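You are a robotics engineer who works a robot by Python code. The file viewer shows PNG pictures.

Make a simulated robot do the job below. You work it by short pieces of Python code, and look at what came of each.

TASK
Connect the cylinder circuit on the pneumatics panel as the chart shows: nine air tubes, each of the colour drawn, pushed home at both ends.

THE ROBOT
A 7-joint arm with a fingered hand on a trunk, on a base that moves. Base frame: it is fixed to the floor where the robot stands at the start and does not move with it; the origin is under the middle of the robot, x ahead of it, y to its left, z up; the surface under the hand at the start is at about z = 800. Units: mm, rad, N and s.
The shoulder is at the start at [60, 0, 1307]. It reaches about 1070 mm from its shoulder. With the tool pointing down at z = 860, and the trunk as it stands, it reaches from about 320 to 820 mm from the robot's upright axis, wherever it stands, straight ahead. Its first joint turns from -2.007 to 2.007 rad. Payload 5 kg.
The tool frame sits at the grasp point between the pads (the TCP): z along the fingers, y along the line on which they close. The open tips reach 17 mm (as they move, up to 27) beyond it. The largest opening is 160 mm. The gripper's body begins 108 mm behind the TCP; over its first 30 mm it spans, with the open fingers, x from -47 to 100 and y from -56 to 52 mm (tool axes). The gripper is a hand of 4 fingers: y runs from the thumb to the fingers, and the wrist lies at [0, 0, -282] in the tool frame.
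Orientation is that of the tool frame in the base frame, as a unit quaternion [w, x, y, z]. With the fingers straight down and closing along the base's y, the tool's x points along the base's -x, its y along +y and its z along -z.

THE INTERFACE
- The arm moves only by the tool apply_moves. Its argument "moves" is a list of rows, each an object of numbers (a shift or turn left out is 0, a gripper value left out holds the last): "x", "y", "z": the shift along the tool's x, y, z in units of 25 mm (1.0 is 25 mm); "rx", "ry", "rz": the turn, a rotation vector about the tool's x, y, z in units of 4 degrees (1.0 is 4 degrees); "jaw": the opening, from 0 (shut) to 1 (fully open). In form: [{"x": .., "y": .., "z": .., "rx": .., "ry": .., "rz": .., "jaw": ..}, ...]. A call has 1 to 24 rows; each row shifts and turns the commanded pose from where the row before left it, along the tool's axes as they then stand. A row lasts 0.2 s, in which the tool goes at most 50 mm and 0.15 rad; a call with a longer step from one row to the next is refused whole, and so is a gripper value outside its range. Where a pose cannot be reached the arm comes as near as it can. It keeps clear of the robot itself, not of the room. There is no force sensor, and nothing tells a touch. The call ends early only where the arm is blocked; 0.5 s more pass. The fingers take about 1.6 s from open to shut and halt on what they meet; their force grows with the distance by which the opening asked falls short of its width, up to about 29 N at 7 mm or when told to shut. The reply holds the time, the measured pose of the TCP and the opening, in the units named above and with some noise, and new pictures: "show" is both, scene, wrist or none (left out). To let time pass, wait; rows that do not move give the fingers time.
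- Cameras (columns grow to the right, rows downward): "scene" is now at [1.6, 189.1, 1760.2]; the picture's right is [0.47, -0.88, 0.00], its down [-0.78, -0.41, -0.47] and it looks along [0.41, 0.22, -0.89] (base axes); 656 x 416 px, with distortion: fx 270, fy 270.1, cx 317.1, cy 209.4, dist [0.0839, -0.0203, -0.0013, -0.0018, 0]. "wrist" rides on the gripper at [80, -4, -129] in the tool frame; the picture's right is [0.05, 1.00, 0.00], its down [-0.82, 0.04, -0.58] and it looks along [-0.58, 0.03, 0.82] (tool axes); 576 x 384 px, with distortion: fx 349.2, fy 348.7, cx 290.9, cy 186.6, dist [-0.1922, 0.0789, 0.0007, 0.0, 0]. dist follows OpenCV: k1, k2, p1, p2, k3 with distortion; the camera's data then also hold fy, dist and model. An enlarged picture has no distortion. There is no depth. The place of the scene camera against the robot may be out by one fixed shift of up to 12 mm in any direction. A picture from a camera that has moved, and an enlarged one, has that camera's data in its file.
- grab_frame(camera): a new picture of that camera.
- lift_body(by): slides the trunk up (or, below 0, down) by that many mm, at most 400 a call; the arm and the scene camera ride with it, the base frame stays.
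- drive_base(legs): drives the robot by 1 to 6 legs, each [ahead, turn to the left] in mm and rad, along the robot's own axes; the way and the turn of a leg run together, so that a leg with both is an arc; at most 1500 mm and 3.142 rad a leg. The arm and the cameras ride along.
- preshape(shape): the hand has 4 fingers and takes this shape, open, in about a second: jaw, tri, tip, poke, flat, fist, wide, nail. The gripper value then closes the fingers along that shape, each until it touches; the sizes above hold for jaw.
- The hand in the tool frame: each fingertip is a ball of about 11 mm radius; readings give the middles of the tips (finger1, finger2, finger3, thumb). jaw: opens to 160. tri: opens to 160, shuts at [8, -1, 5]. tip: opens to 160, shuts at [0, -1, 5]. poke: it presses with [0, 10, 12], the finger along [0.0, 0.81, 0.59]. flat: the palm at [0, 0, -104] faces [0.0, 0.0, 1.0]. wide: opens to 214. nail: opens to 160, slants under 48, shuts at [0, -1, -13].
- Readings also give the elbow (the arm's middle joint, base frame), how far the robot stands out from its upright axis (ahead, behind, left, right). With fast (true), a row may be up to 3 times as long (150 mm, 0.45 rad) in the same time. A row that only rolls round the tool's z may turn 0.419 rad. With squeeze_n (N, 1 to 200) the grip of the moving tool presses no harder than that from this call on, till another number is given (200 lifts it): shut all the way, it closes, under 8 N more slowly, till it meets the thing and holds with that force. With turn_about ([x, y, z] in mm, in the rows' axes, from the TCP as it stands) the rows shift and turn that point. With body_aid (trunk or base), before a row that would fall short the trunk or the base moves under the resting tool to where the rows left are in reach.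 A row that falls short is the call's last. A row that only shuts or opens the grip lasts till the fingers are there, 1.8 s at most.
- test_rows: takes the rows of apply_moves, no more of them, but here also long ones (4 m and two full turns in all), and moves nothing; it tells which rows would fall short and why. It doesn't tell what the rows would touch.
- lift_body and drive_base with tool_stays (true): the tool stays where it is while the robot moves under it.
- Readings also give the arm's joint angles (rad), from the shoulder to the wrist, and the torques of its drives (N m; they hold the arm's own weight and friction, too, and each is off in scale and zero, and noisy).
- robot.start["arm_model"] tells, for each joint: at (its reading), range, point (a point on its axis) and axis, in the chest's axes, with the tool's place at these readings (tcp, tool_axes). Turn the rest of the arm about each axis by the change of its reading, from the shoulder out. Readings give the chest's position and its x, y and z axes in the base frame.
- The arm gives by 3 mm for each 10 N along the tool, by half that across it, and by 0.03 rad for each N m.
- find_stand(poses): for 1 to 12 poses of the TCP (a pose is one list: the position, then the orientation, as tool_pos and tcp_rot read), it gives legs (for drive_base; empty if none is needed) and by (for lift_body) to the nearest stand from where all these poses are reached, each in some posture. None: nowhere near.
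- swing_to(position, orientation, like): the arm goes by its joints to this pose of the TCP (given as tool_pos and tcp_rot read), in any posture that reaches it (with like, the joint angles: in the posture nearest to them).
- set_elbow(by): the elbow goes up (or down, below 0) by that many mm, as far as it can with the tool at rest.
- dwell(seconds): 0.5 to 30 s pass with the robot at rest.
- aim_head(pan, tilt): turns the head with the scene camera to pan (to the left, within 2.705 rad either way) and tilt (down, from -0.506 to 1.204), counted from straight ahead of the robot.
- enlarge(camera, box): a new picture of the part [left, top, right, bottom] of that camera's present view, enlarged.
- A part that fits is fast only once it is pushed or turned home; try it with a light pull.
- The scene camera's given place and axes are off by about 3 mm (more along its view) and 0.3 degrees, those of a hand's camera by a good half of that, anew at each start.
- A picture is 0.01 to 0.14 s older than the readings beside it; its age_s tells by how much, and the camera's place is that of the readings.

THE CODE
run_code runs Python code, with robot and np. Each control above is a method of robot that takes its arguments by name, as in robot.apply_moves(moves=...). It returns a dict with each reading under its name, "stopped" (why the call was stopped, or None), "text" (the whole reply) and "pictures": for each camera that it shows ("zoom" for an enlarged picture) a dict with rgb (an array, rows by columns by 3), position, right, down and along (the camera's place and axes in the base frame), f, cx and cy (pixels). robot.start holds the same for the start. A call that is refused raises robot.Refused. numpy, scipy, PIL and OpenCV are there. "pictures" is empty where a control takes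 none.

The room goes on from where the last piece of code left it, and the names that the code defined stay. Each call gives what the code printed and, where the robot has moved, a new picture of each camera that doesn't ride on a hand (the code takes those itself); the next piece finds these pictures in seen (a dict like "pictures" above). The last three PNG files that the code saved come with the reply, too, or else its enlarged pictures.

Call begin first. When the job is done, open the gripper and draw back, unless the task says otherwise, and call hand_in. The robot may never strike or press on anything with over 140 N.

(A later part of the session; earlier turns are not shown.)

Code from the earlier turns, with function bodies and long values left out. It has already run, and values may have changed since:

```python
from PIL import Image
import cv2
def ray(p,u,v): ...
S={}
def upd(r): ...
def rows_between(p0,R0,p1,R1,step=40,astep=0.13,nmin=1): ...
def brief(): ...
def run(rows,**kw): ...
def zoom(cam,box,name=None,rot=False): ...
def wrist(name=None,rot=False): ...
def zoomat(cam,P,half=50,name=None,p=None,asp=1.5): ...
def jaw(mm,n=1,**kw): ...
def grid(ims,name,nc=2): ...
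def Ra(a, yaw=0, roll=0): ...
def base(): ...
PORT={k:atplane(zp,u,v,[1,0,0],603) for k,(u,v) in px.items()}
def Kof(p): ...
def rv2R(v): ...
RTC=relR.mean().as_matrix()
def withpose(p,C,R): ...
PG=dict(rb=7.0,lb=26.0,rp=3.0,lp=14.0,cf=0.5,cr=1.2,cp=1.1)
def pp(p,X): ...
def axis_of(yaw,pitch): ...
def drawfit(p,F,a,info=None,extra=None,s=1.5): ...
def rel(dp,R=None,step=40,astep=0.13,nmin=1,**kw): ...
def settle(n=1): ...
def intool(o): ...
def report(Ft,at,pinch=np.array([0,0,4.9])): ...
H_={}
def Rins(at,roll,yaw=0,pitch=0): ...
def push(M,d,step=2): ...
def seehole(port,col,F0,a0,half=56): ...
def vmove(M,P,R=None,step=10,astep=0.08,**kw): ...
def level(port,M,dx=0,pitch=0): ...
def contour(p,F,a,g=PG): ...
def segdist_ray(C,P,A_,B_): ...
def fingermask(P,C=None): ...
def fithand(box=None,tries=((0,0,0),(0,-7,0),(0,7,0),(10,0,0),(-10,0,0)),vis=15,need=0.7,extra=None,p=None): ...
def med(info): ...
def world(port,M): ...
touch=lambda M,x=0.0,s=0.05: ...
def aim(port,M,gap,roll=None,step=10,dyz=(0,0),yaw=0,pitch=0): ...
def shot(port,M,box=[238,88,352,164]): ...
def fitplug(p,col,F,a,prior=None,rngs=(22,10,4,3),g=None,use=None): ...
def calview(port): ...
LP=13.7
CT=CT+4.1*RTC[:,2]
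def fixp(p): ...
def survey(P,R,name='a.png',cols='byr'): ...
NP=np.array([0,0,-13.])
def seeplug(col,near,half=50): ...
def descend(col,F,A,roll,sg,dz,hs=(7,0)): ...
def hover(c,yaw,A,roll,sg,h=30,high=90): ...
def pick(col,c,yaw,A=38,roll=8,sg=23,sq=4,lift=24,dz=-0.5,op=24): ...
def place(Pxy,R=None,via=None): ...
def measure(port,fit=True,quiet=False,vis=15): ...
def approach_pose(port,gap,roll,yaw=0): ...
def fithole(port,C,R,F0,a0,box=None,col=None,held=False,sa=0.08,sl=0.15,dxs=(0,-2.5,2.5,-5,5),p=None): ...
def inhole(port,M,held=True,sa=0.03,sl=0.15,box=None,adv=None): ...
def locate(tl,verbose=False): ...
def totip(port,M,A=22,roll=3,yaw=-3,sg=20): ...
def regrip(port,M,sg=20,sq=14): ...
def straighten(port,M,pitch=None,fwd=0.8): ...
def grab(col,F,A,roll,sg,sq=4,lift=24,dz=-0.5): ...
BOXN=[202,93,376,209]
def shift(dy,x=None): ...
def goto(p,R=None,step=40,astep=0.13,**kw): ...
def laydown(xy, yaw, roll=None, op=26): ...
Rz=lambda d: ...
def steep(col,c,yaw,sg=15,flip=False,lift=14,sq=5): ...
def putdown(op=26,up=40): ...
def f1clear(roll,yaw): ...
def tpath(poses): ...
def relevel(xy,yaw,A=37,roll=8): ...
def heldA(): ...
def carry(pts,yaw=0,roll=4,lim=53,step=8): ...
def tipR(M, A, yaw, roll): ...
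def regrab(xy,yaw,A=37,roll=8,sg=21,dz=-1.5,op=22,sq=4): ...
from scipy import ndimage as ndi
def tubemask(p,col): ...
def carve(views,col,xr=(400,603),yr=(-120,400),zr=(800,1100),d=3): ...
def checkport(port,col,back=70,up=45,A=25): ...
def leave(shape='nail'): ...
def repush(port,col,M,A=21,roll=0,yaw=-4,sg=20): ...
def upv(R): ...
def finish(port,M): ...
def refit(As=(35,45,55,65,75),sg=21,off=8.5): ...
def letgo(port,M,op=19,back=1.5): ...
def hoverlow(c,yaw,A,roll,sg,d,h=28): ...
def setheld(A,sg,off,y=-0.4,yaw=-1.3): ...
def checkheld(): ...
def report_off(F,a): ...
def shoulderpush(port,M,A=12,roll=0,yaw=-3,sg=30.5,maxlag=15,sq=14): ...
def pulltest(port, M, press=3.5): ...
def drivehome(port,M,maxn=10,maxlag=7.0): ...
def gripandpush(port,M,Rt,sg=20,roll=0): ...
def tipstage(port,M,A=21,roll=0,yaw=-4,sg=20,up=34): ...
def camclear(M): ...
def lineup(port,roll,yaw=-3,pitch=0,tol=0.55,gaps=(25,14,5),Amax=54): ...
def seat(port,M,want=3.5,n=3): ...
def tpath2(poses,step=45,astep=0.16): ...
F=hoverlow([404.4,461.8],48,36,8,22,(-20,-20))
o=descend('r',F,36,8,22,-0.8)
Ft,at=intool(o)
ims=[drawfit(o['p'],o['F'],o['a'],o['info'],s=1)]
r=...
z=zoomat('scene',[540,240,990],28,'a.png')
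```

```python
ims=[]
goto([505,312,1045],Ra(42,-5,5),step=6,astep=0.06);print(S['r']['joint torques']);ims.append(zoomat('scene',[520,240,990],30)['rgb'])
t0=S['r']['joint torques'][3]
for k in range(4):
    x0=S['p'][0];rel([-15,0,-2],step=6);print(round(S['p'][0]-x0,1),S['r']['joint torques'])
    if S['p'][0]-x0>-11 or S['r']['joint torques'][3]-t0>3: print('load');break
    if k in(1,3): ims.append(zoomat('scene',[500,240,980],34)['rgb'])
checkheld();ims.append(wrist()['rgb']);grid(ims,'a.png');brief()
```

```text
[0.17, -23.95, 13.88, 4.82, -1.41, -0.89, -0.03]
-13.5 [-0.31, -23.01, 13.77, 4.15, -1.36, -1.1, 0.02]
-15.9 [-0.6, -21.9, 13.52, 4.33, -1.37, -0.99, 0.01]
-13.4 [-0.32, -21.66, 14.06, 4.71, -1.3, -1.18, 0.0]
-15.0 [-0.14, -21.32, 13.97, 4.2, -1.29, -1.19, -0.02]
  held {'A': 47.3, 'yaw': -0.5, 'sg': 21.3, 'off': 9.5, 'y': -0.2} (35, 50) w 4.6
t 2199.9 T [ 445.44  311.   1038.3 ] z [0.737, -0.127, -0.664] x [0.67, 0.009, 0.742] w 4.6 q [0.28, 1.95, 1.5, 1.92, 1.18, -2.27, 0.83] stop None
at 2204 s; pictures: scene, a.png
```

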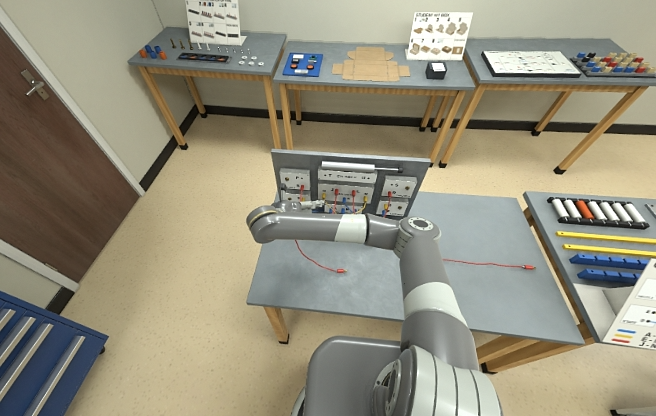

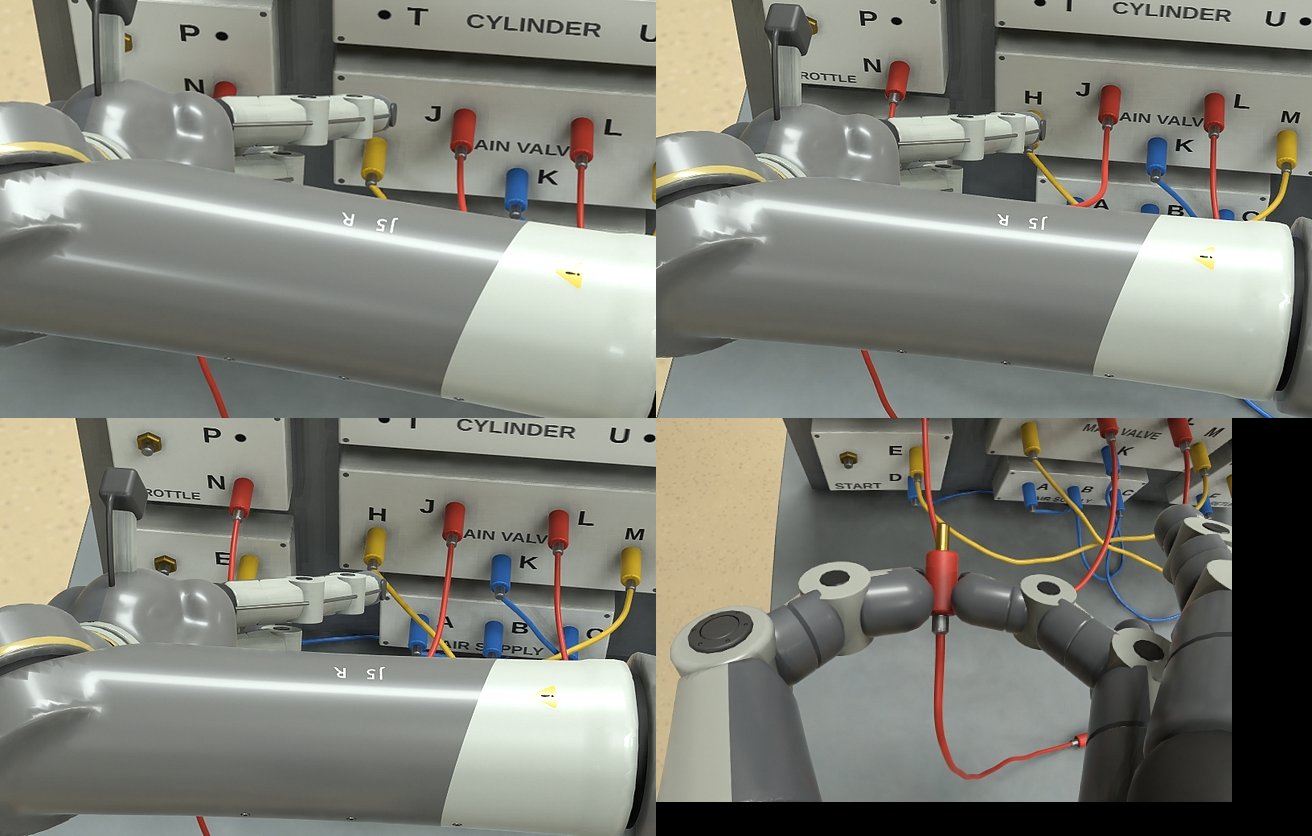

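```python
setheld(44,21.5,8.3,-0.2,-0.6)
goto([450,316,1062],Ra(38,-6,9),step=8,astep=0.06);goto([520,316,1060],step=9);checkheld();i0=wrist()['rgb'];print(S['r']['joint torques'])
print(f1clear(8,-7))
P1,R1=approach_pose('P',35,8,-7);goto(P1,R1,step=7,astep=0.06);checkheld()
M=lineup('P',8,yaw=-7,pitch=2,Amax=60);print(f1clear(8,-7));grid([i0,cv2.resize(H_['img'],(576,384)),wrist()['rgb']],'a.png');brief()
```

```text
held {'A': 51.9, 'yaw': -0.4, 'sg': 20.3, 'off': 8.7, 'y': -0.3} (45, 50) w 4.5
[0.44, -24.8, 13.93, 3.63, -1.56, -1.07, 0.02]
{'f1': array([ -1.5, -93.6,  28.3]), 'f3': array([-59. , -93.1,  -8.4]), 'cam': np.float64(-7.6)}
  held {'A': 53.0, 'yaw': -0.6, 'sg': 20.2, 'off': 9.4, 'y': -0.2} (45, 51) w 4.5
  t2213.3 tip-port [-36.73  -2.11   1.24] yaw/pitch [-6.4  0.6] marks 10 0.15 | hand [53.2, -0.7, 20.3, 9.8, -0.2] (46, 51) w 4.5 tq4 3.46
  t2216.1 tip-port [-24.72  -0.27  -1.75] yaw/pitch [-7.4  2.5] marks 10 0.65 | hand [53.7, -0.3, 20.4, 10.7, -0.2] (44, 52) w 4.5 tq4 3.8
  t2220.4 tip-port [-14.89  -0.43   0.47] yaw/pitch [-6.3  5. ] marks 25 0.07 | hand [56.0, -0.8, 20.6, 14.9, 0.1] (38, 52) w 4.5 tq4 3.0
Traceback (most recent call last):
  File "code211", line 5, in <module>
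    M=lineup('P',8,yaw=-7,pitch=2,Amax=60);print(f1clear(8,-7));grid([i0,cv2.resize(H_['img'],(576,384)),wrist()['rgb']],'a.png');brief()
  File "code189", line 7, in lineup
    if -M['e'][0]>g+4: ok();aim(port,M,g,roll=roll,yaw=yaw,pitch=pitch);M=measure(port)
                       ~~^^
  File "code189", line 5, in ok
    def ok(): assert heldA()-pitch<Amax and report(H_['F'],H_['a'],NP)['off']<13,'too steep'
                     ^^^^^^^^^^^^^^^^^^^^^^^^^^^^^^^^^^^^^^^^^^^^^^^^^^^^^^^^^^^
AssertionError: too steep
at 2224 s; pictures: scene, 4707_zoom.png, 4708_zoom.png, 4709_zoom.png
```

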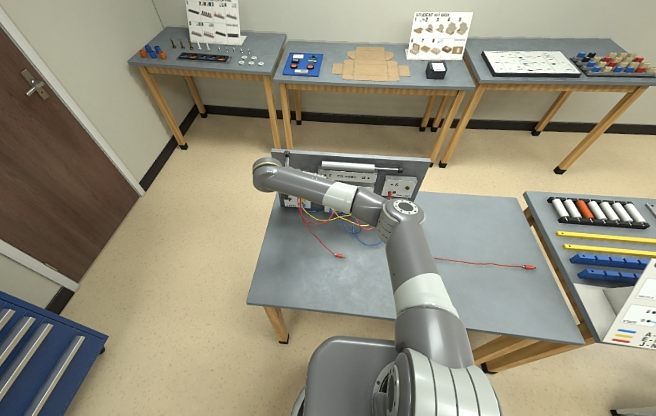

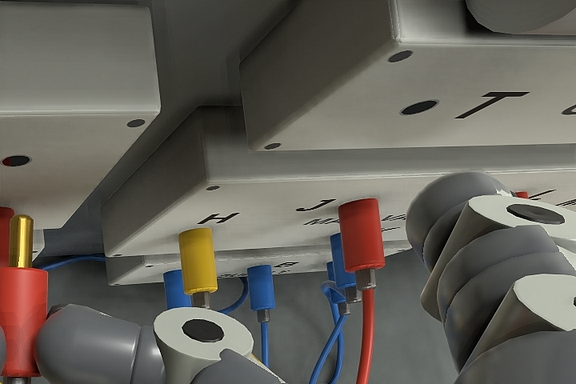

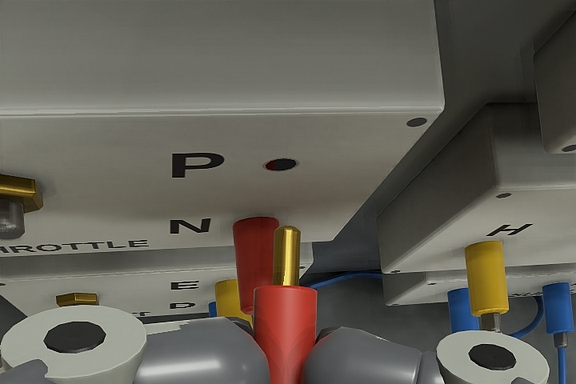

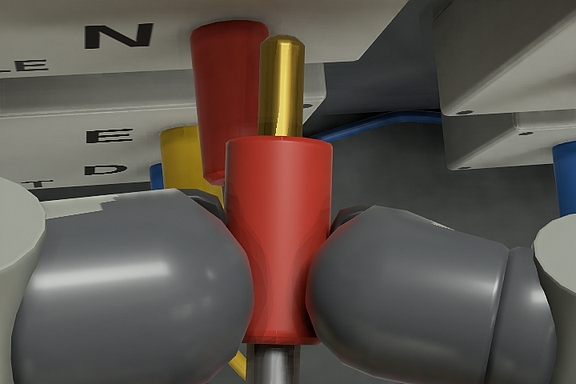

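```python
rel([-22,28,6],step=8);setheld(53.5,20.2,9.4,-0.2,-0.6);checkheld()
w=wrist();q=withpose(w,CT,RTC)
def toolpt(u,v,x):
    d=ray(q,u,v);d=d[1] if isinstance(d,tuple) else d;d=np.array(d).ravel();return CT+d*(x-CT[0])/d[0]
KN={'th1':toolpt(177,160,12)*[0,1,1],'th2':toolpt(62,213,14)*[0,1,1],'f21':toolpt(392,170,10)*[0,1,1],'f22':toolpt(490,232,10)*[0,1,1]};print(KN)
def knobgap(port,roll,yaw,pitch,knob,side,depth=4.5,opened=0,back=0):
    R1=Rins(H_['a'],roll,yaw,pitch);tp=PORT[port]+[depth+1.5-back,0,0]-R1@(H_['F']+LP*H_['a']);best=99
    for nm,r_,h_ in ((side+'1',13.5,12),(side+'2',15,14)):
        c=KN[nm]+[0,np.sign(KN[nm][1])*opened,0];pts=np.array([c+[x_,r_*np.cos(t),r_*np.sin(t)] for x_ in np.linspace(-h_,h_,7) for t in np.linspace(0,6.28,24)]);Wp=tp+pts@R1.T
        rr=np.hypot(Wp[:,1]-knob[0],Wp[:,2]-knob[1])
        best=min(best,np.min(np.hypot(np.maximum(rr-4.5,0),np.maximum(588-Wp[:,0],0))),np.min(np.hypot(np.maximum(rr-9,0),np.maximum(596-Wp[:,0],0))))
    return round(best,1)
for ro,yw in ((8,-7),(0,-7),(-6,-7),(-16,-2),(-16,-4),(20,-7)): print(ro,yw,knobgap('P',ro,yw,2,(372,1032),'th'),knobgap('P',ro,yw,2,(372,1032),'th',opened=9,back=2),f1clear(ro,yw))
grid([cv2.resize(H_['img'],(576,384)),w['rgb']],'a.png')
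```

```text
held {'A': 56.8, 'yaw': 0.8, 'sg': 19.4, 'off': 7.2, 'y': -1.2} (40, 53) w 4.3
{'th1': array([  0.  , -39.77, -19.08]), 'th2': array([  0.  , -65.2 , -53.48]), 'f21': array([  0.  ,  39.53, -16.67]), 'f22': array([  0.  ,  63.7 , -50.34])}
8 -7 6.3 1.8 {'f1': array([  1.8, -94.7,  24. ]), 'f3': array([-59.8, -95.6,  -8.4]), 'cam': np.float64(4.1)}
0 -7 11.3 7.2 {'f1': array([  1.5, -97.1,  10.5]), 'f3': array([-59.6, -93.4, -22.6]), 'cam': np.float64(1.7)}
-6 -7 14.4 11.4 {'f1': array([  1.4, -97.7,   0.3]), 'f3': array([-59.2, -90.5, -32.9]), 'cam': np.float64(-0.1)}
-16 -2 24.1 22.1 {'f1': array([ 10. , -96.7, -16.8]), 'f3': array([-50.9, -88.2, -49.2]), 'cam': np.float64(-2.3)}
-16 -4 22.5 20.7 {'f1': array([  6.6, -96.6, -16.8]), 'f3': array([-53.9, -86.3, -49.2]), 'cam': np.float64(-2.6)}
20 -7 1.7 0.0 {'f1': array([  2.6, -87.7,  43.3]), 'f3': array([-59.8, -95.1,  13. ]), 'cam': np.float64(7.4)}
at 2226 s; pictures: scene, a.png
```

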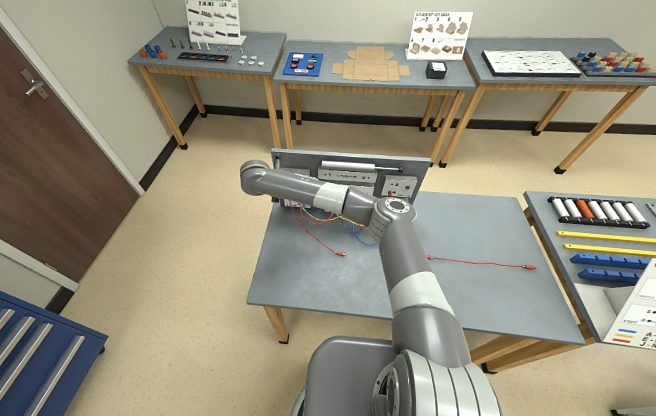

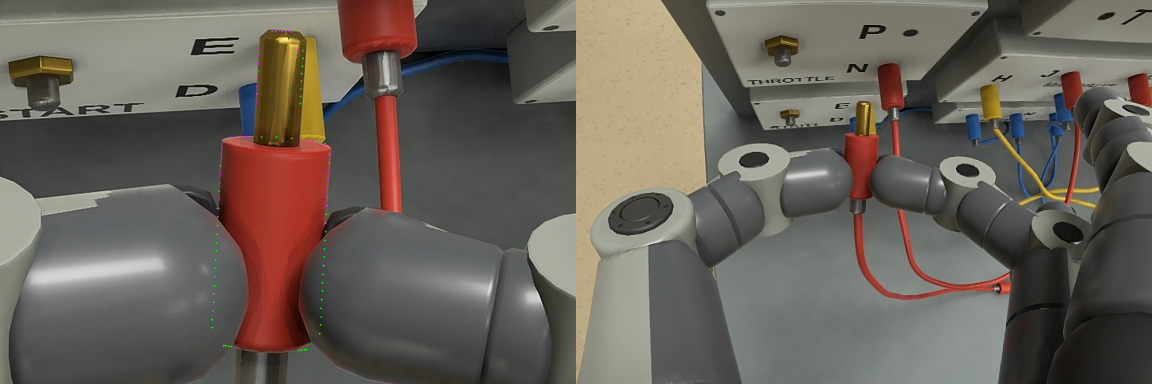

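```python
import inspect
brief();print(base())
p=wrist();s=robot.grab_frame(camera='scene')['pictures']['scene']['rgb'];grid([p['rgb'],s],'a.png')
```

```text
t 2225.0 T [ 542.03  341.35 1044.9 ] z [0.61, -0.201, -0.766] x [0.781, -0.014, 0.625] w 4.3 q [0.08, 1.83, 1.64, 1.44, 1.3, -2.05, 0.53] stop None
[-180.05    1.73    0.03]
at 2227 s; pictures: a.png
```

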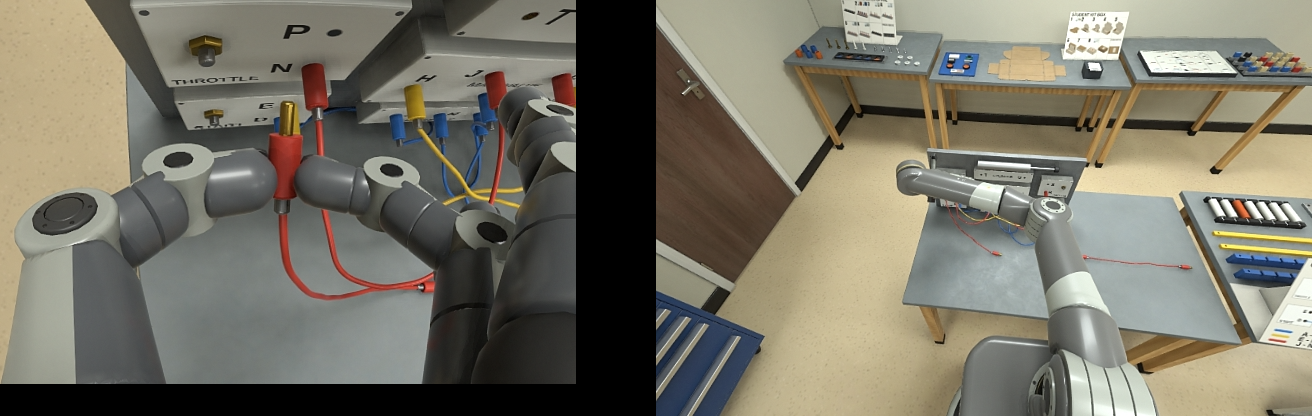

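```python
rel([-35,0,0],step=8);settle()
refit(As=(50,57,64,72))
grid([cv2.resize(H_['img'],(864,576)),cv2.resize(wrist()['rgb'],(864,576))],'a.png');brief();print(S['r']['fingertips'])
```

```text
50 {'A': 56.7, 'yaw': -1.1, 'sg': 19.5, 'off': 7.2, 'y': -0.2} 40 51 0.88
    57 {'A': 56.8, 'yaw': -1.1, 'sg': 19.4, 'off': 7.2, 'y': -0.2} 40 51 0.88
    64 {'A': 56.8, 'yaw': -1.1, 'sg': 19.4, 'off': 7.1, 'y': -0.2} 39 51 0.88
    72 {'A': 97.1, 'yaw': -0.9, 'sg': 12.3, 'off': 16.3, 'y': -0.4} 37 54 1.06
  held {'A': 56.9, 'yaw': -1.1, 'sg': 19.4, 'off': 7.2, 'y': -0.2} (40, 51) w 3.8
t 2229.0 T [ 508.47  342.18 1045.  ] z [0.61, -0.201, -0.766] x [0.781, -0.014, 0.625] w 3.8 q [0.1, 1.85, 1.62, 1.55, 1.34, -2.15, 0.65] stop None
[[30.3, 96.9, 2.9], [0.8, 11.8, -11.0], [-29.8, 98.6, 3.1], [-0.3, -16.9, -13.0]]
at 2234 s; pictures: scene, a.png
```

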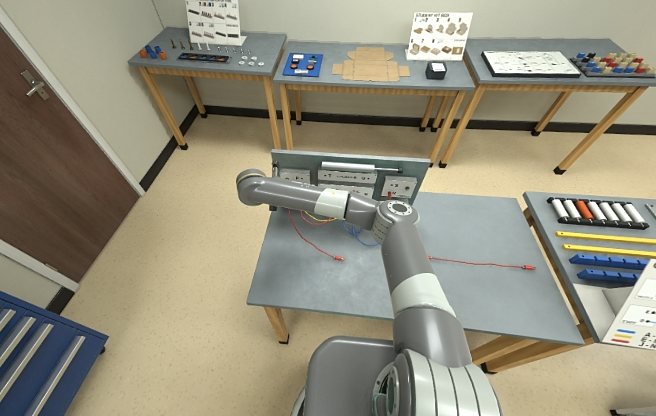

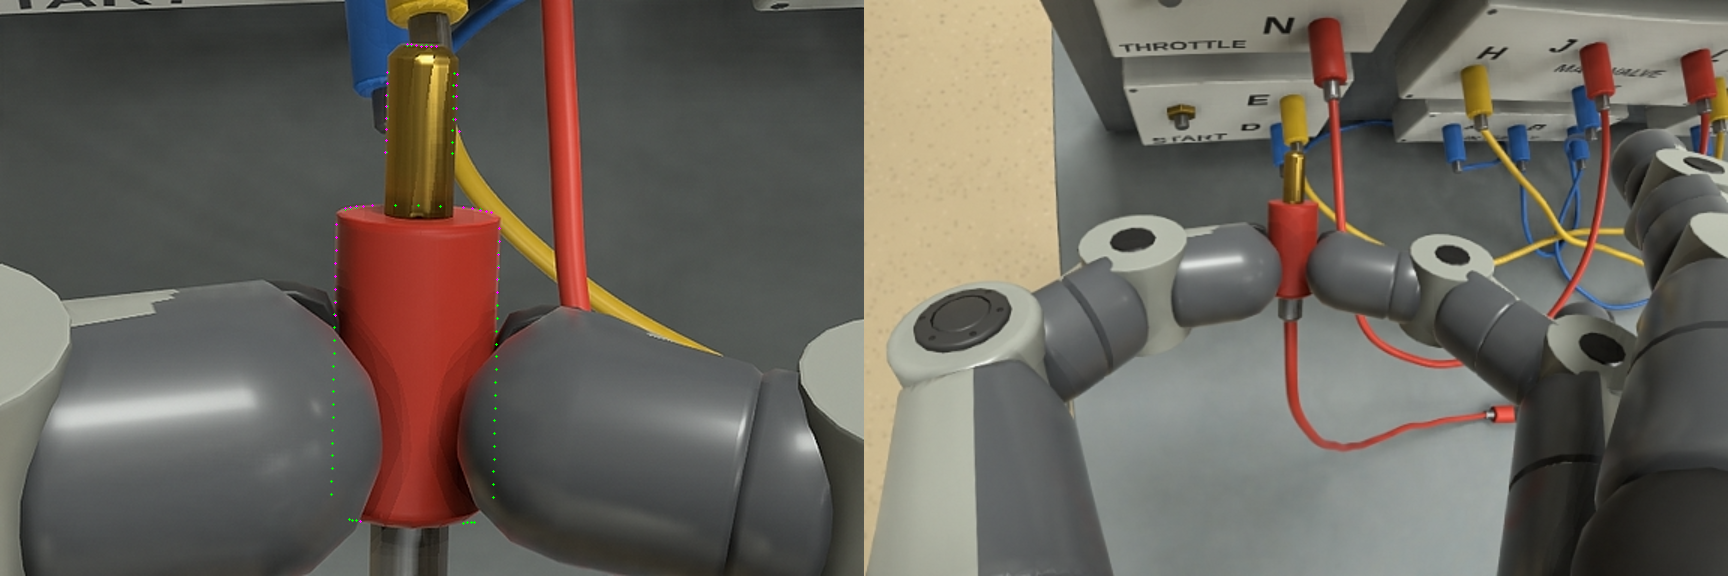

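```python
def fitface(A0=72,p=None,show=True):
    # plug in the hand with its front face visible: silhouette + near rim of the face
    p=zoom('wrist',H_['box']) if p is None else p;q=withpose(p,CT,RTC)
    use=lambda P,T,F,a:((P-F)@a<15)&fingermask(P)
    Rch=cv2.GaussianBlur(q['rgb'][...,0].astype(np.float32),(0,0),0.7)
    A=A0;F=None
    for it in range(4):
        a0=np.array([np.sin(np.radians(A)),H_['a'][1],np.cos(np.radians(A))]);a0/=np.linalg.norm(a0)
        F0=H_['F'].copy() if F is None else F
        prior=lambda F_,a_:np.r_[(F_-F0)/4,(np.degrees(np.arctan2(a_[0],a_[2]))-A)/0.05,(a_[1]-a0[1])/0.1]
        F,a,info=fitplug(q,H_['col'],F0,a0,prior,rngs=(14,8,4,3),use=use)
        v=q['position']-F;e1=v-a*(v@a);e1/=np.linalg.norm(e1);e2=np.cross(a,e1);d=[]
        for th in np.radians([-30,-20,-10,0,10,20,30]):
            Pn=F-a*PG['cf']*0.5+(PG['rb']-PG['cf']*0.5)*(e1*np.cos(th)+e2*np.sin(th));u=pp(q,Pn)[0]
            ts=np.arange(-7,7.01,0.25);pr=ndi.map_coordinates(Rch,[u[1]+ts,u[0]+0*ts],order=1);g=np.maximum(-np.gradient(pr),0)**3;d.append((g*ts).sum()/g.sum())
        dm=np.median(d);px=q['f']/np.linalg.norm(v);dA=np.degrees(dm/px/(2*PG['rb']))
        if show: print('   A',round(A,1),report(F,a,NP),info['n'],'rms',round(float(np.sqrt(np.mean(np.minimum(np.abs(info['r']),3)**2))),2),'rim off',np.round(d,1))
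        if abs(dA)<0.3: break
        A+=dA
    H_.update(F=F,a=a,img=drawfit(q,F,a,info,s=1.5),n=(info['n'],len(info['r'])));H_['tip']=F+LP*a;return F,a,info
print(PG)
F,a,info=fitface(72);print(H_['tip'])
Image.fromarray(H_['img']).save('a.png')
```

```text
{'rb': 6.87644, 'lb': 26.005799999999997, 'rp': 2.78564, 'lp': 13.7, 'cf': 0.487, 'cr': 1.1687999999999998, 'cp': 1.0714000000000001}
   A 72 {'A': 72.0, 'yaw': -1.0, 'sg': 16.9, 'off': 10.8, 'y': -0.2} 44 rms 0.61 rim off [-1.8 -0.6  3.3  3.2  2.7  5.   0.7]
   A 73.5 {'A': 73.4, 'yaw': -1.0, 'sg': 16.7, 'off': 10.7, 'y': -0.3} 44 rms 0.61 rim off [-3.8 -2.7  1.2  1.   0.6  2.9 -1.3]
   A 73.8 {'A': 73.8, 'yaw': -1.0, 'sg': 16.6, 'off': 10.7, 'y': -0.3} 44 rms 0.62 rim off [-4.2 -3.1  0.7  0.5  0.2  2.4 -1.7]
[26.09 -0.79  5.75]
at 2237 s; pictures: a.png
```

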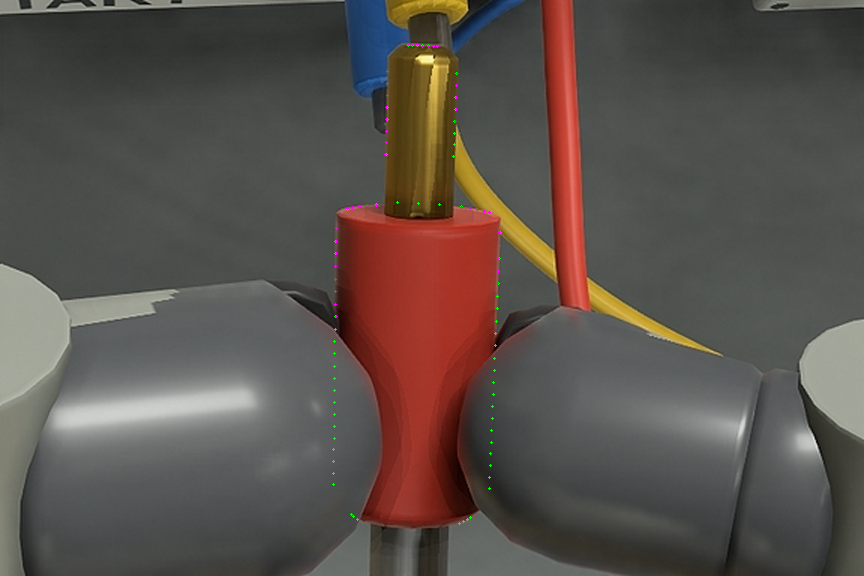

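```python
def geom(R1,tipW,knob=(372,1032),side='th',opened=0):
    tp=tipW-R1@H_['tip'];a=R1@H_['a'];ft=np.array(S['r']['fingertips']);best=99
    for nm,r_,h_ in ((side+'1',13.5,12),(side+'2',15,14)):
        c=KN[nm]+[0,np.sign(KN[nm][1])*opened,0];pts=np.array([c+[x_,r_*np.cos(t),r_*np.sin(t)] for x_ in np.linspace(-h_,h_,7) for t in np.linspace(0,6.28,24)]);Wp=tp+pts@R1.T
        rr=np.hypot(Wp[:,1]-knob[0],Wp[:,2]-knob[1])
        best=min(best,np.min(np.hypot(np.maximum(rr-4.5,0),np.maximum(588-Wp[:,0],0))),np.min(np.hypot(np.maximum(rr-9,0),np.maximum(596-Wp[:,0],0))))
    cam=[np.round(tp+R1@np.array([100,y_,-108])) for y_ in(-30,30)]
    return dict(tp=np.round(tp,1),yp=np.round(np.degrees([np.arctan2(a[1],a[0]),np.arcsin(a[2])]),1),f1=np.round(tp+R1@ft[0],1),f3=np.round(tp+R1@ft[2],1),knob=round(best,1),cam=cam)
for L,yw,ro in((55,-7,-10),(56,-5,-11),(58,-5,-11),(58,-6,-12),(52,-6,-12)):
    print(L,yw,ro,geom(Ra(L,yw,ro),PORT['P']+[4,0,0],opened=5))
print(KN)
R1=Ra(55,-5,-11);P1=PORT['P']+[-22,0,0]-R1@H_['tip'];print(tpath([(P1,R1),(P1+[27,0,6],R1)]))
```

```text
55 -7 -10 {'tp': array([ 582.6,  314. , 1028.5]), 'yp': array([-9.3, 18.7]), 'f1': array([ 597. ,  213.5, 1026.5]), 'f3': array([548.8, 223.8, 992.1]), 'knob': np.float64(10.1), 'cam': [array([ 603.,  316., 1177.]), array([ 596.,  257., 1167.])]}
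56 -5 -11 {'tp': array([ 582.3,  313.3, 1029. ]), 'yp': array([-7.5, 17.6]), 'f1': array([ 600.4,  213.4, 1024.8]), 'f3': array([551.3, 222.5, 991.3]), 'knob': np.float64(12.7), 'cam': [array([ 605.,  313., 1177.]), array([ 600.,  254., 1166.])]}
58 -5 -11 {'tp': array([ 582. ,  313.1, 1029.8]), 'yp': array([-7.1, 15.7]), 'f1': array([ 600.6,  213.4, 1024.7]), 'f3': array([550.3, 222.3, 993. ]), 'knob': np.float64(13.5), 'cam': [array([ 610.,  313., 1177.]), array([ 604.,  254., 1166.])]}
58 -6 -12 {'tp': array([ 582.1,  313.7, 1029.9]), 'yp': array([-8.3, 15.6]), 'f1': array([ 599. ,  213.8, 1023. ]), 'f3': array([548.9, 224.1, 991.3]), 'knob': np.float64(13.3), 'cam': [array([ 609.,  310., 1178.]), array([ 603.,  252., 1165.])]}
52 -6 -12 {'tp': array([ 583.2,  314.1, 1027.3]), 'yp': array([-9.7, 21.5]), 'f1': array([ 598.5,  213.8, 1023.2]), 'f3': array([552.1, 224.8, 986.5]), 'knob': np.float64(10.6), 'cam': [array([ 595.,  312., 1177.]), array([ 589.,  253., 1165.])]}
{'th1': array([  0.  , -39.77, -19.08]), 'th2': array([  0.  , -65.2 , -53.48]), 'f21': array([  0.  ,  39.53, -16.67]), 'f22': array([  0.  ,  63.7 , -50.34])}
3 every row is in reach
fingertips at the last pose, as now bent (base frame): [[293.0, 565.0, 1030.0], [216.0, 612.0, 1041.0], [251.0, 540.0, 996.0], [198.0, 634.0, 1048.0]]
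{'stopped': None, 'text': 'every row is in reach\nfingertips at the last pose, as now bent (base frame): [[293.0, 565.0, 1030.0], [216.0, 612.0, 1041.0], [251.0, 540.0, 996.0], [198.0, 634.0, 1048.0]]', 'every row is in reach': '', 'fingertips at the last pose, as now bent (base frame)': [[293.0, 565.0, 1030.0], [216.0, 612.0, 1041.0], [251.0, 540.0, 996.0], [198.0, 634.0, 1048.0]], 'pictures': {}}
at 2238 s; pictures: scene
```

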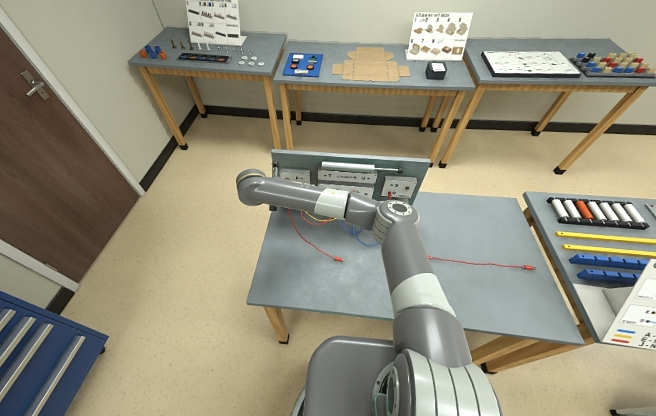

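```python
def measure2(port):
    fitface(heldA(),show=False);return measure(port,fit=False)
def aim2(port,M,gap,R1=None,dyz=(0,0),step=8):
    R1=M['tR'] if R1 is None else R1
    return run(rows_between(M['tp'],M['tR'],PORT[port]+[-gap,dyz[0],dyz[1]]-R1@H_['tip'],R1,step=step,astep=0.06)+[dict(x=0)])
R1=Ra(56,-6,-10.5);P1=PORT['P']+[-24,0,0]-R1@H_['tip']
goto(P1,R1,step=8,astep=0.05);settle();M=measure2('P')
grid([cv2.resize(H_['img'],(864,576)),cv2.resize(wrist()['rgb'],(864,576))],'a.png');brief()
```

```text
t2240.9 tip-port [-28.89  -0.12   3.15] yaw/pitch [-8.1 18.6] marks 23 0.07 | hand [74.9, -1.3, 16.4, 10.7, -0.1] (35, 37) w 3.9 tq4 4.92
t 2240.9 T [ 552.62  313.28 1028.6 ] z [0.571, 0.1, -0.815] x [0.815, -0.188, 0.548] w 3.9 q [0.35, 1.95, 1.7, 1.62, 1.16, -1.69, 0.36] stop None
at 2244 s; pictures: scene, a.png
```

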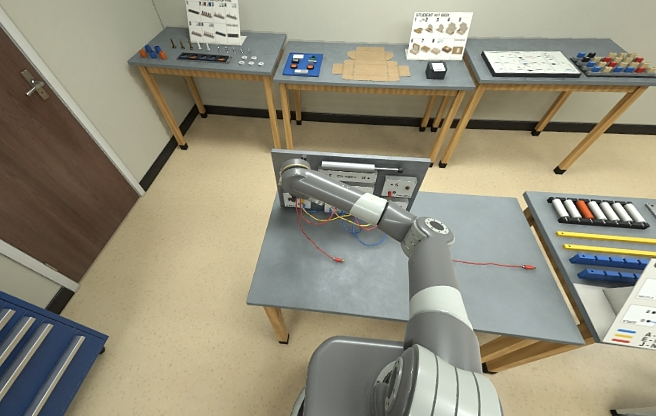

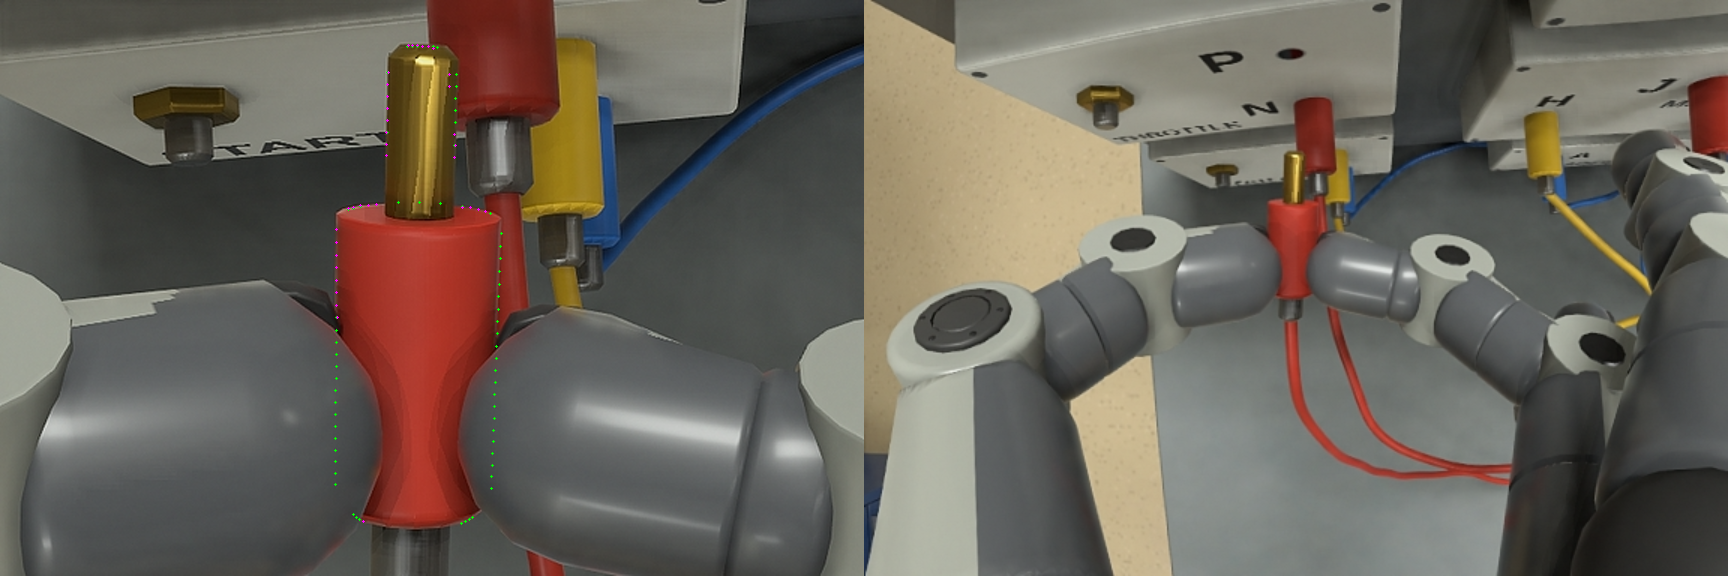

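```python
aim2('P',M,11);M=measure2('P');ims=[H_['img']]
assert abs(report(H_['F'],H_['a'],NP)['off']-10.7)<1.5
aim2('P',M,3);M=measure2('P');ims.append(H_['img'])
print(geom(M['tR'],M['tip']))
z=zoom('wrist',[202,60,376,176]);ims+=[cv2.resize(z['rgb'],(864,576)),cv2.resize(wrist()['rgb'],(864,576))]
grid(ims,'a.png')
```

```text
t2245.2 tip-port [-10.25   0.42   0.62] yaw/pitch [-8.3 19.3] marks 14 0.07 | hand [75.6, -1.2, 16.3, 10.6, -0.1] (33, 34) w 3.9 tq4 4.77
  t2247.1 tip-port [-3.67 -0.53 -0.73] yaw/pitch [-8.3 19.3] marks 16 0.06 | hand [75.6, -1.2, 16.3, 10.7, -0.1] (33, 34) w 3.9 tq4 5.1
{'tp': array([ 575. ,  313.2, 1027.4]), 'yp': array([-8.3, 19.3]), 'f1': array([ 591.8,  213.1, 1023.4]), 'f3': array([542.7, 222.7, 990.1]), 'knob': np.float64(17.5), 'cam': [array([ 598.,  313., 1176.]), array([ 592.,  254., 1165.])]}
at 2249 s; pictures: scene, a.png
```

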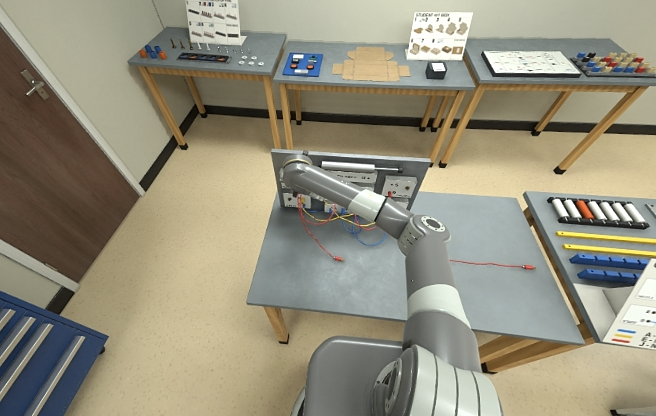

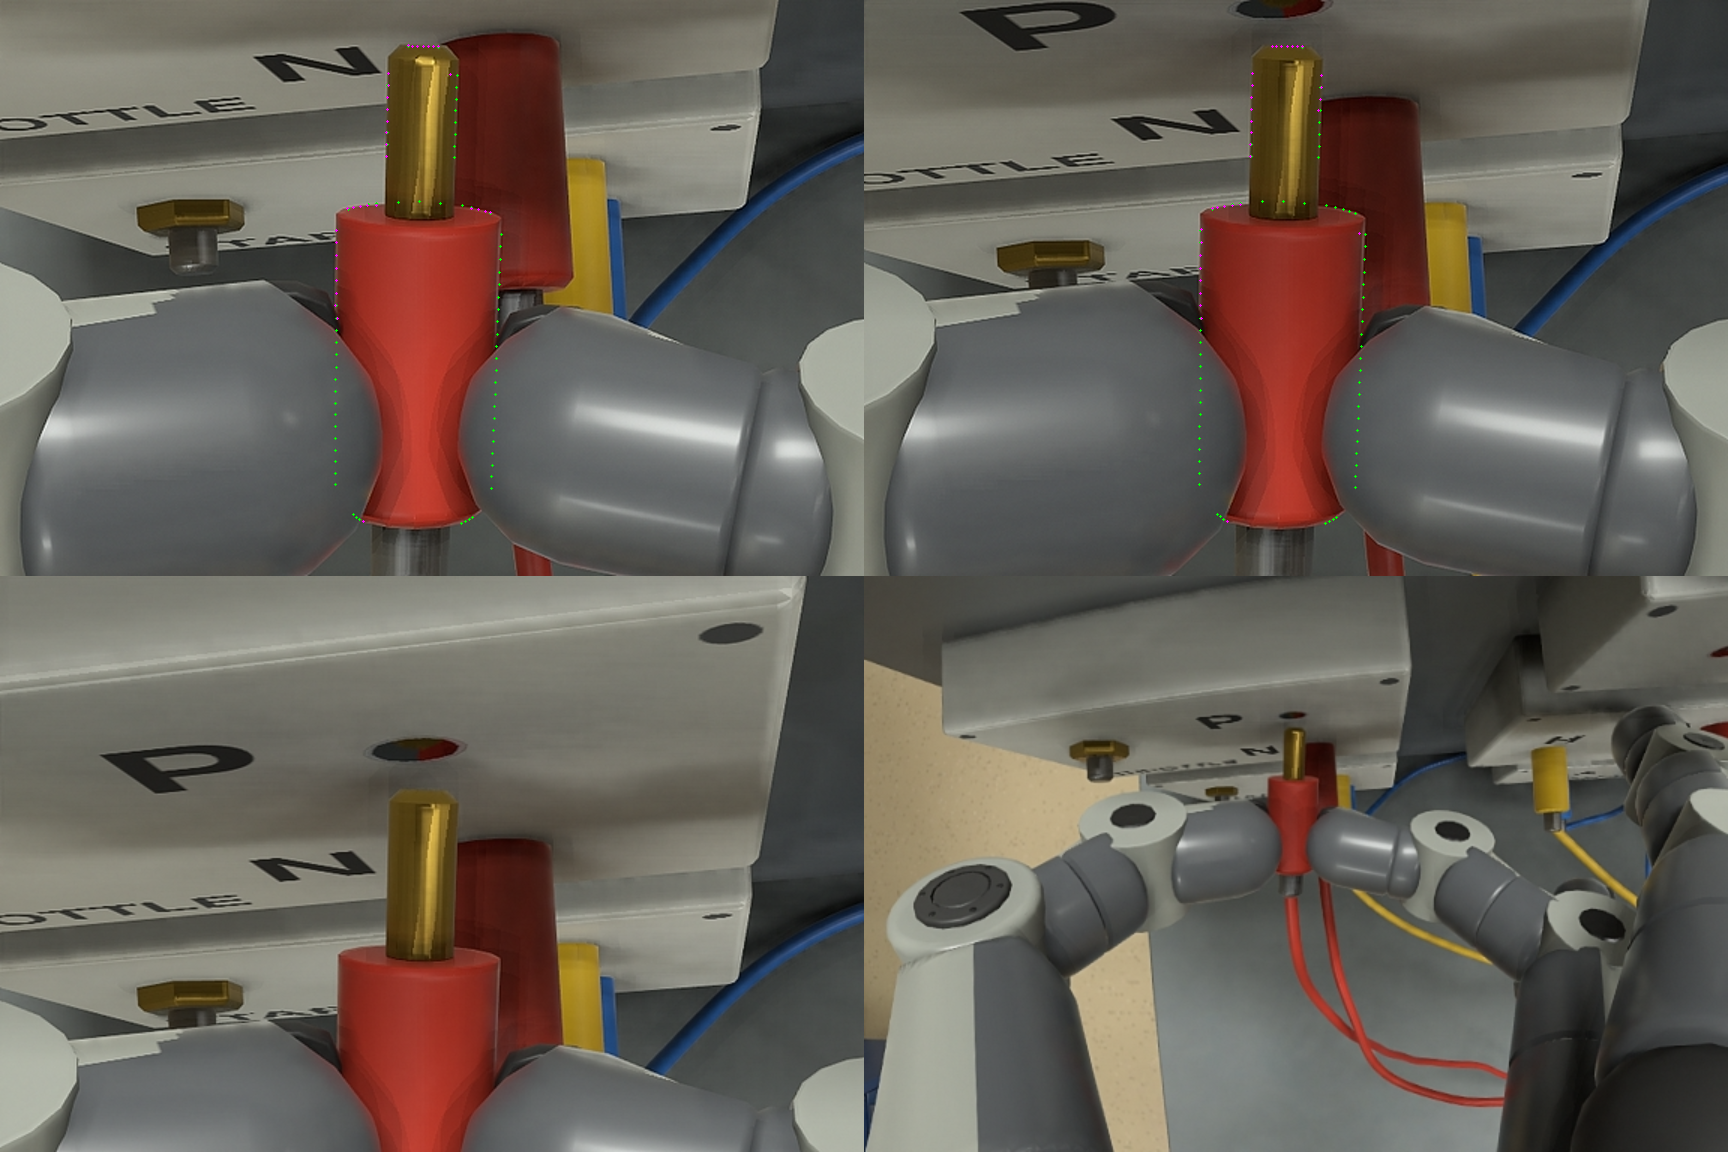

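```python
ims=[]
e=M['e'];push(M,[-e[0]-1.5,-e[1],-e[2]+0.2]);settle();M=measure2('P');ims.append(cv2.resize(zoom('wrist',[202,70,376,186])['rgb'],(864,576)))
e=M['e'];push(M,[-e[0]+1.8,-e[1]-0.1,-e[2]+0.3]);settle();M=measure2('P');ims.append(cv2.resize(zoom('wrist',[202,70,376,186])['rgb'],(864,576)))
print(geom(M['tR'],M['tip']),S['r']['fingertips'])
grid(ims,'a.png')
```

```text
t2251.0 tip-port [-1.48 -0.18  0.58] yaw/pitch [-7.8 19. ] marks 14 0.06 | hand [75.2, -1.6, 16.1, 10.8, 0.3] (34, 37) w 3.2 tq4 4.49
  t2252.4 tip-port [ 1.21  0.68 -5.62] yaw/pitch [-9.  20.8] marks 13 0.07 | hand [77.2, -0.8, 12.8, 16.9, -0.0] (24, 32) w 3.2 tq4 4.9
{'tp': array([ 580.8,  313.5, 1028.7]), 'yp': array([-9. , 20.8]), 'f1': array([ 597.7,  214.4, 1024.3]), 'f3': array([549.6, 225.7, 990.9]), 'knob': np.float64(15.0), 'cam': [array([ 604.,  313., 1177.]), array([ 598.,  255., 1166.])]} [[30.0, 96.0, 3.3], [-0.1, 11.8, -9.7], [-29.7, 96.0, 4.3], [-0.6, -17.6, -13.6]]
at 2254 s; pictures: scene, a.png
```

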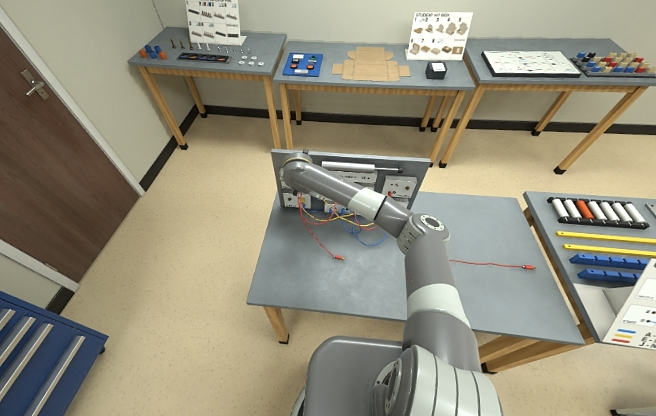

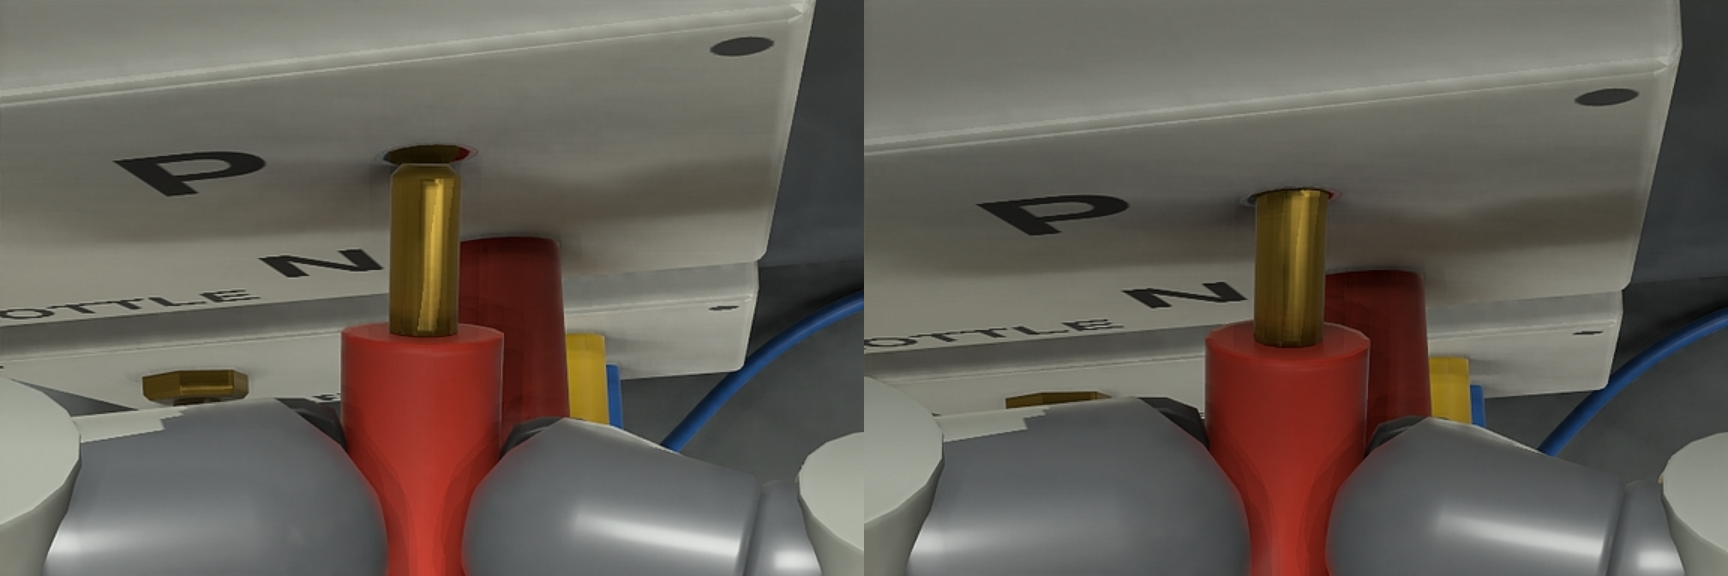

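```python
setheld(79,15.3,10.9,y=-0.1);M['F']=M['tp']+M['tR']@H_['F'];M['a']=M['tR']@H_['a']
M=inhole('P',M,sa=0.03);ims=[M['img']]
for k in range(3):
    push(M,[0.3,-0.3,2.6]);settle()
    M['a']=axis_of(np.arctan2(M['a'][1],M['a'][0]),np.arcsin(M['a'][2])-np.radians(5))
    M=inhole('P',M,held=False,sa=0.04);ims.append(M['img'])
    if M['d']<0.8: break
grid(ims,'a.png');print(M['tp']+M['tR']@np.array(S['r']['fingertips'][0]))
```

```text
t2252.4 depth 1.9 hand moved [ 0.    0.   -0.01] off [-0.24  0.01] yaw/pitch [-8.  19.9] marks 13 | [76.2, -1.6, 15.9, 10.7, 0.3] 23 5 w 3.2 tq4 4.9
  t2255.2 depth 2.1 hand moved [0.33 0.35 2.51] off [-0.03  0.04] yaw/pitch [-8.7 13.7] marks 13 | [70.2, 0.2, 16.2, 10.0, 0.1] 20 5 w 3.8 tq4 4.58
  t2258.2 depth 2.2 hand moved [-0.06 -0.33  1.9 ] off [0.01 0.06] yaw/pitch [-8.3  9.1] marks 12 | [65.7, 0.5, 16.7, 9.6, -0.2] 24 5 w 3.7 tq4 4.75
  t2260.2 depth 2.1 hand moved [-0.24 -0.15  1.82] off [0.09 0.03] yaw/pitch [-7.9  5.1] marks 16 | [61.8, 0.7, 17.1, 9.6, -0.2] 25 5 w 3.7 tq4 4.54
[ 597.28  214.94 1030.45]
at 2262 s; pictures: scene, a.png
```

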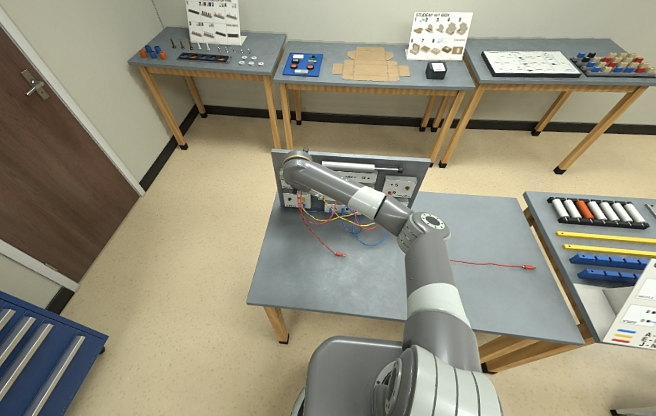

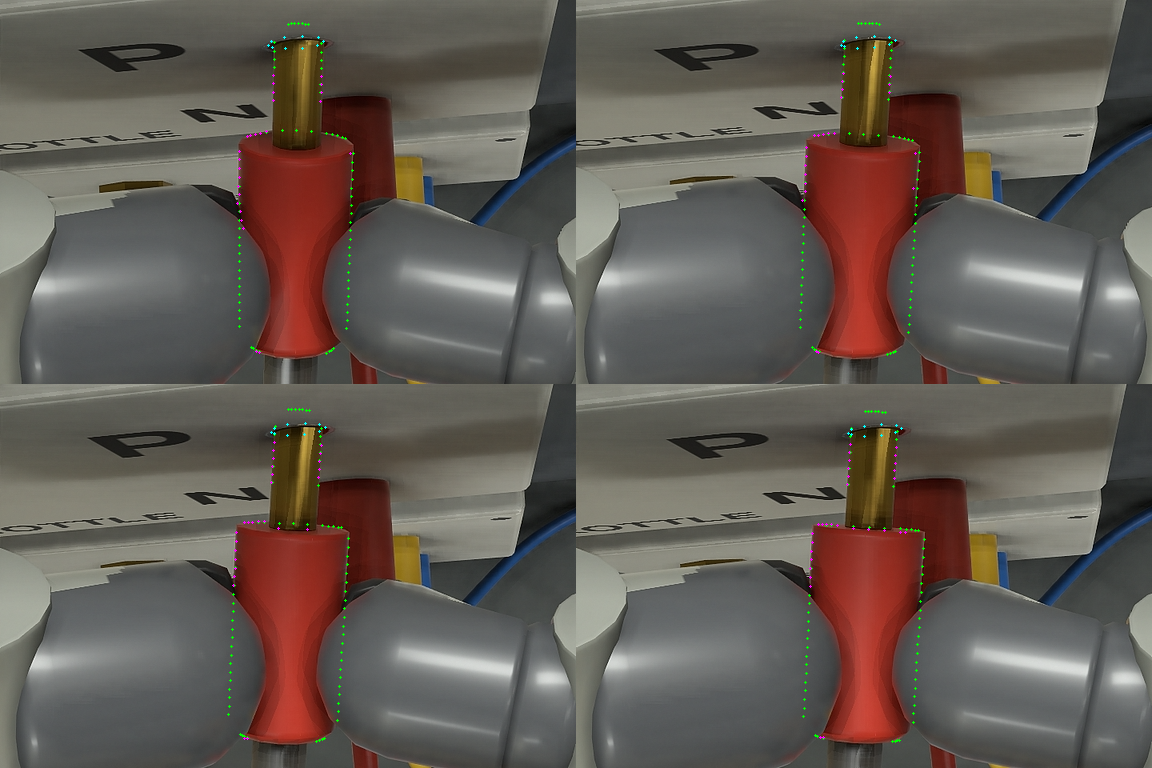

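```python
def rotabout(M,ax,deg,c,dp=(0,0,0)):
    dR=rv2R(np.array(ax,float)/np.linalg.norm(ax)*np.radians(deg));vmove(M,c+dR@(M['tp']-c)+np.array(dp,float),dR@M['tR'],step=2.5,astep=0.04)
    M=dict(M);M['F']=c+dR@(M['F']-c);M['a']=dR@M['a'];M['tp']=c+dR@(M['tp']-c);return M
M=rotabout(M,M['a'],2.5,M['F'],(0,0,1.2));run([dict(jaw=0),dict(x=0)],squeeze_n=6)
M['a']=axis_of(np.arctan2(M['a'][1],M['a'][0]),np.radians(6))
M=inhole('P',M,held=False,sa=0.03);ims=[M['img']];print(M['tp']+M['tR']@np.array(S['r']['fingertips'][0]),S['r']['fingertips'])
for k in range(2):
    push(M,[1.6,0,0.2]);settle();M=inhole('P',M,sa=0.03);ims.append(M['img']);print(M['tp']+M['tR']@np.array(S['r']['fingertips'][0]))
    if M['d']>3.6: break
grid(ims+[wrist()['rgb']],'a.png')
```

```text
t2263.1 depth 2.3 hand moved [ 0.12 -0.78  2.91] off [0.02 0.02] yaw/pitch [-8.   8.3] marks 11 | [64.7, -0.1, 16.2, 14.0, 0.1] 22 8 w 3.4 tq4 5.16
[ 597.57  214.52 1029.53] [[30.1, 95.2, 3.4], [-0.1, 11.8, -11.1], [-30.1, 94.8, 3.9], [0.1, -17.2, -13.8]]
  t2266.0 depth 2.6 hand moved [0.73 0.67 0.38] off [0.07 0.04] yaw/pitch [-9.6  8.9] marks 9 | [65.7, 1.1, 15.6, 14.6, 0.2] 27 8 w 3.1 tq4 4.91
[ 597.97  215.15 1029.68]
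  t2268.3 depth 2.5 hand moved [ 0.84  0.13 -0.44] off [0.04 0.04] yaw/pitch [-11.2   8.2] marks 10 | [65.3, 2.7, 14.9, 13.8, -0.4] 21 9 w 3.2 tq4 3.82
[ 598.57  215.24 1029.31]
at 2270 s; pictures: scene, a.png
```

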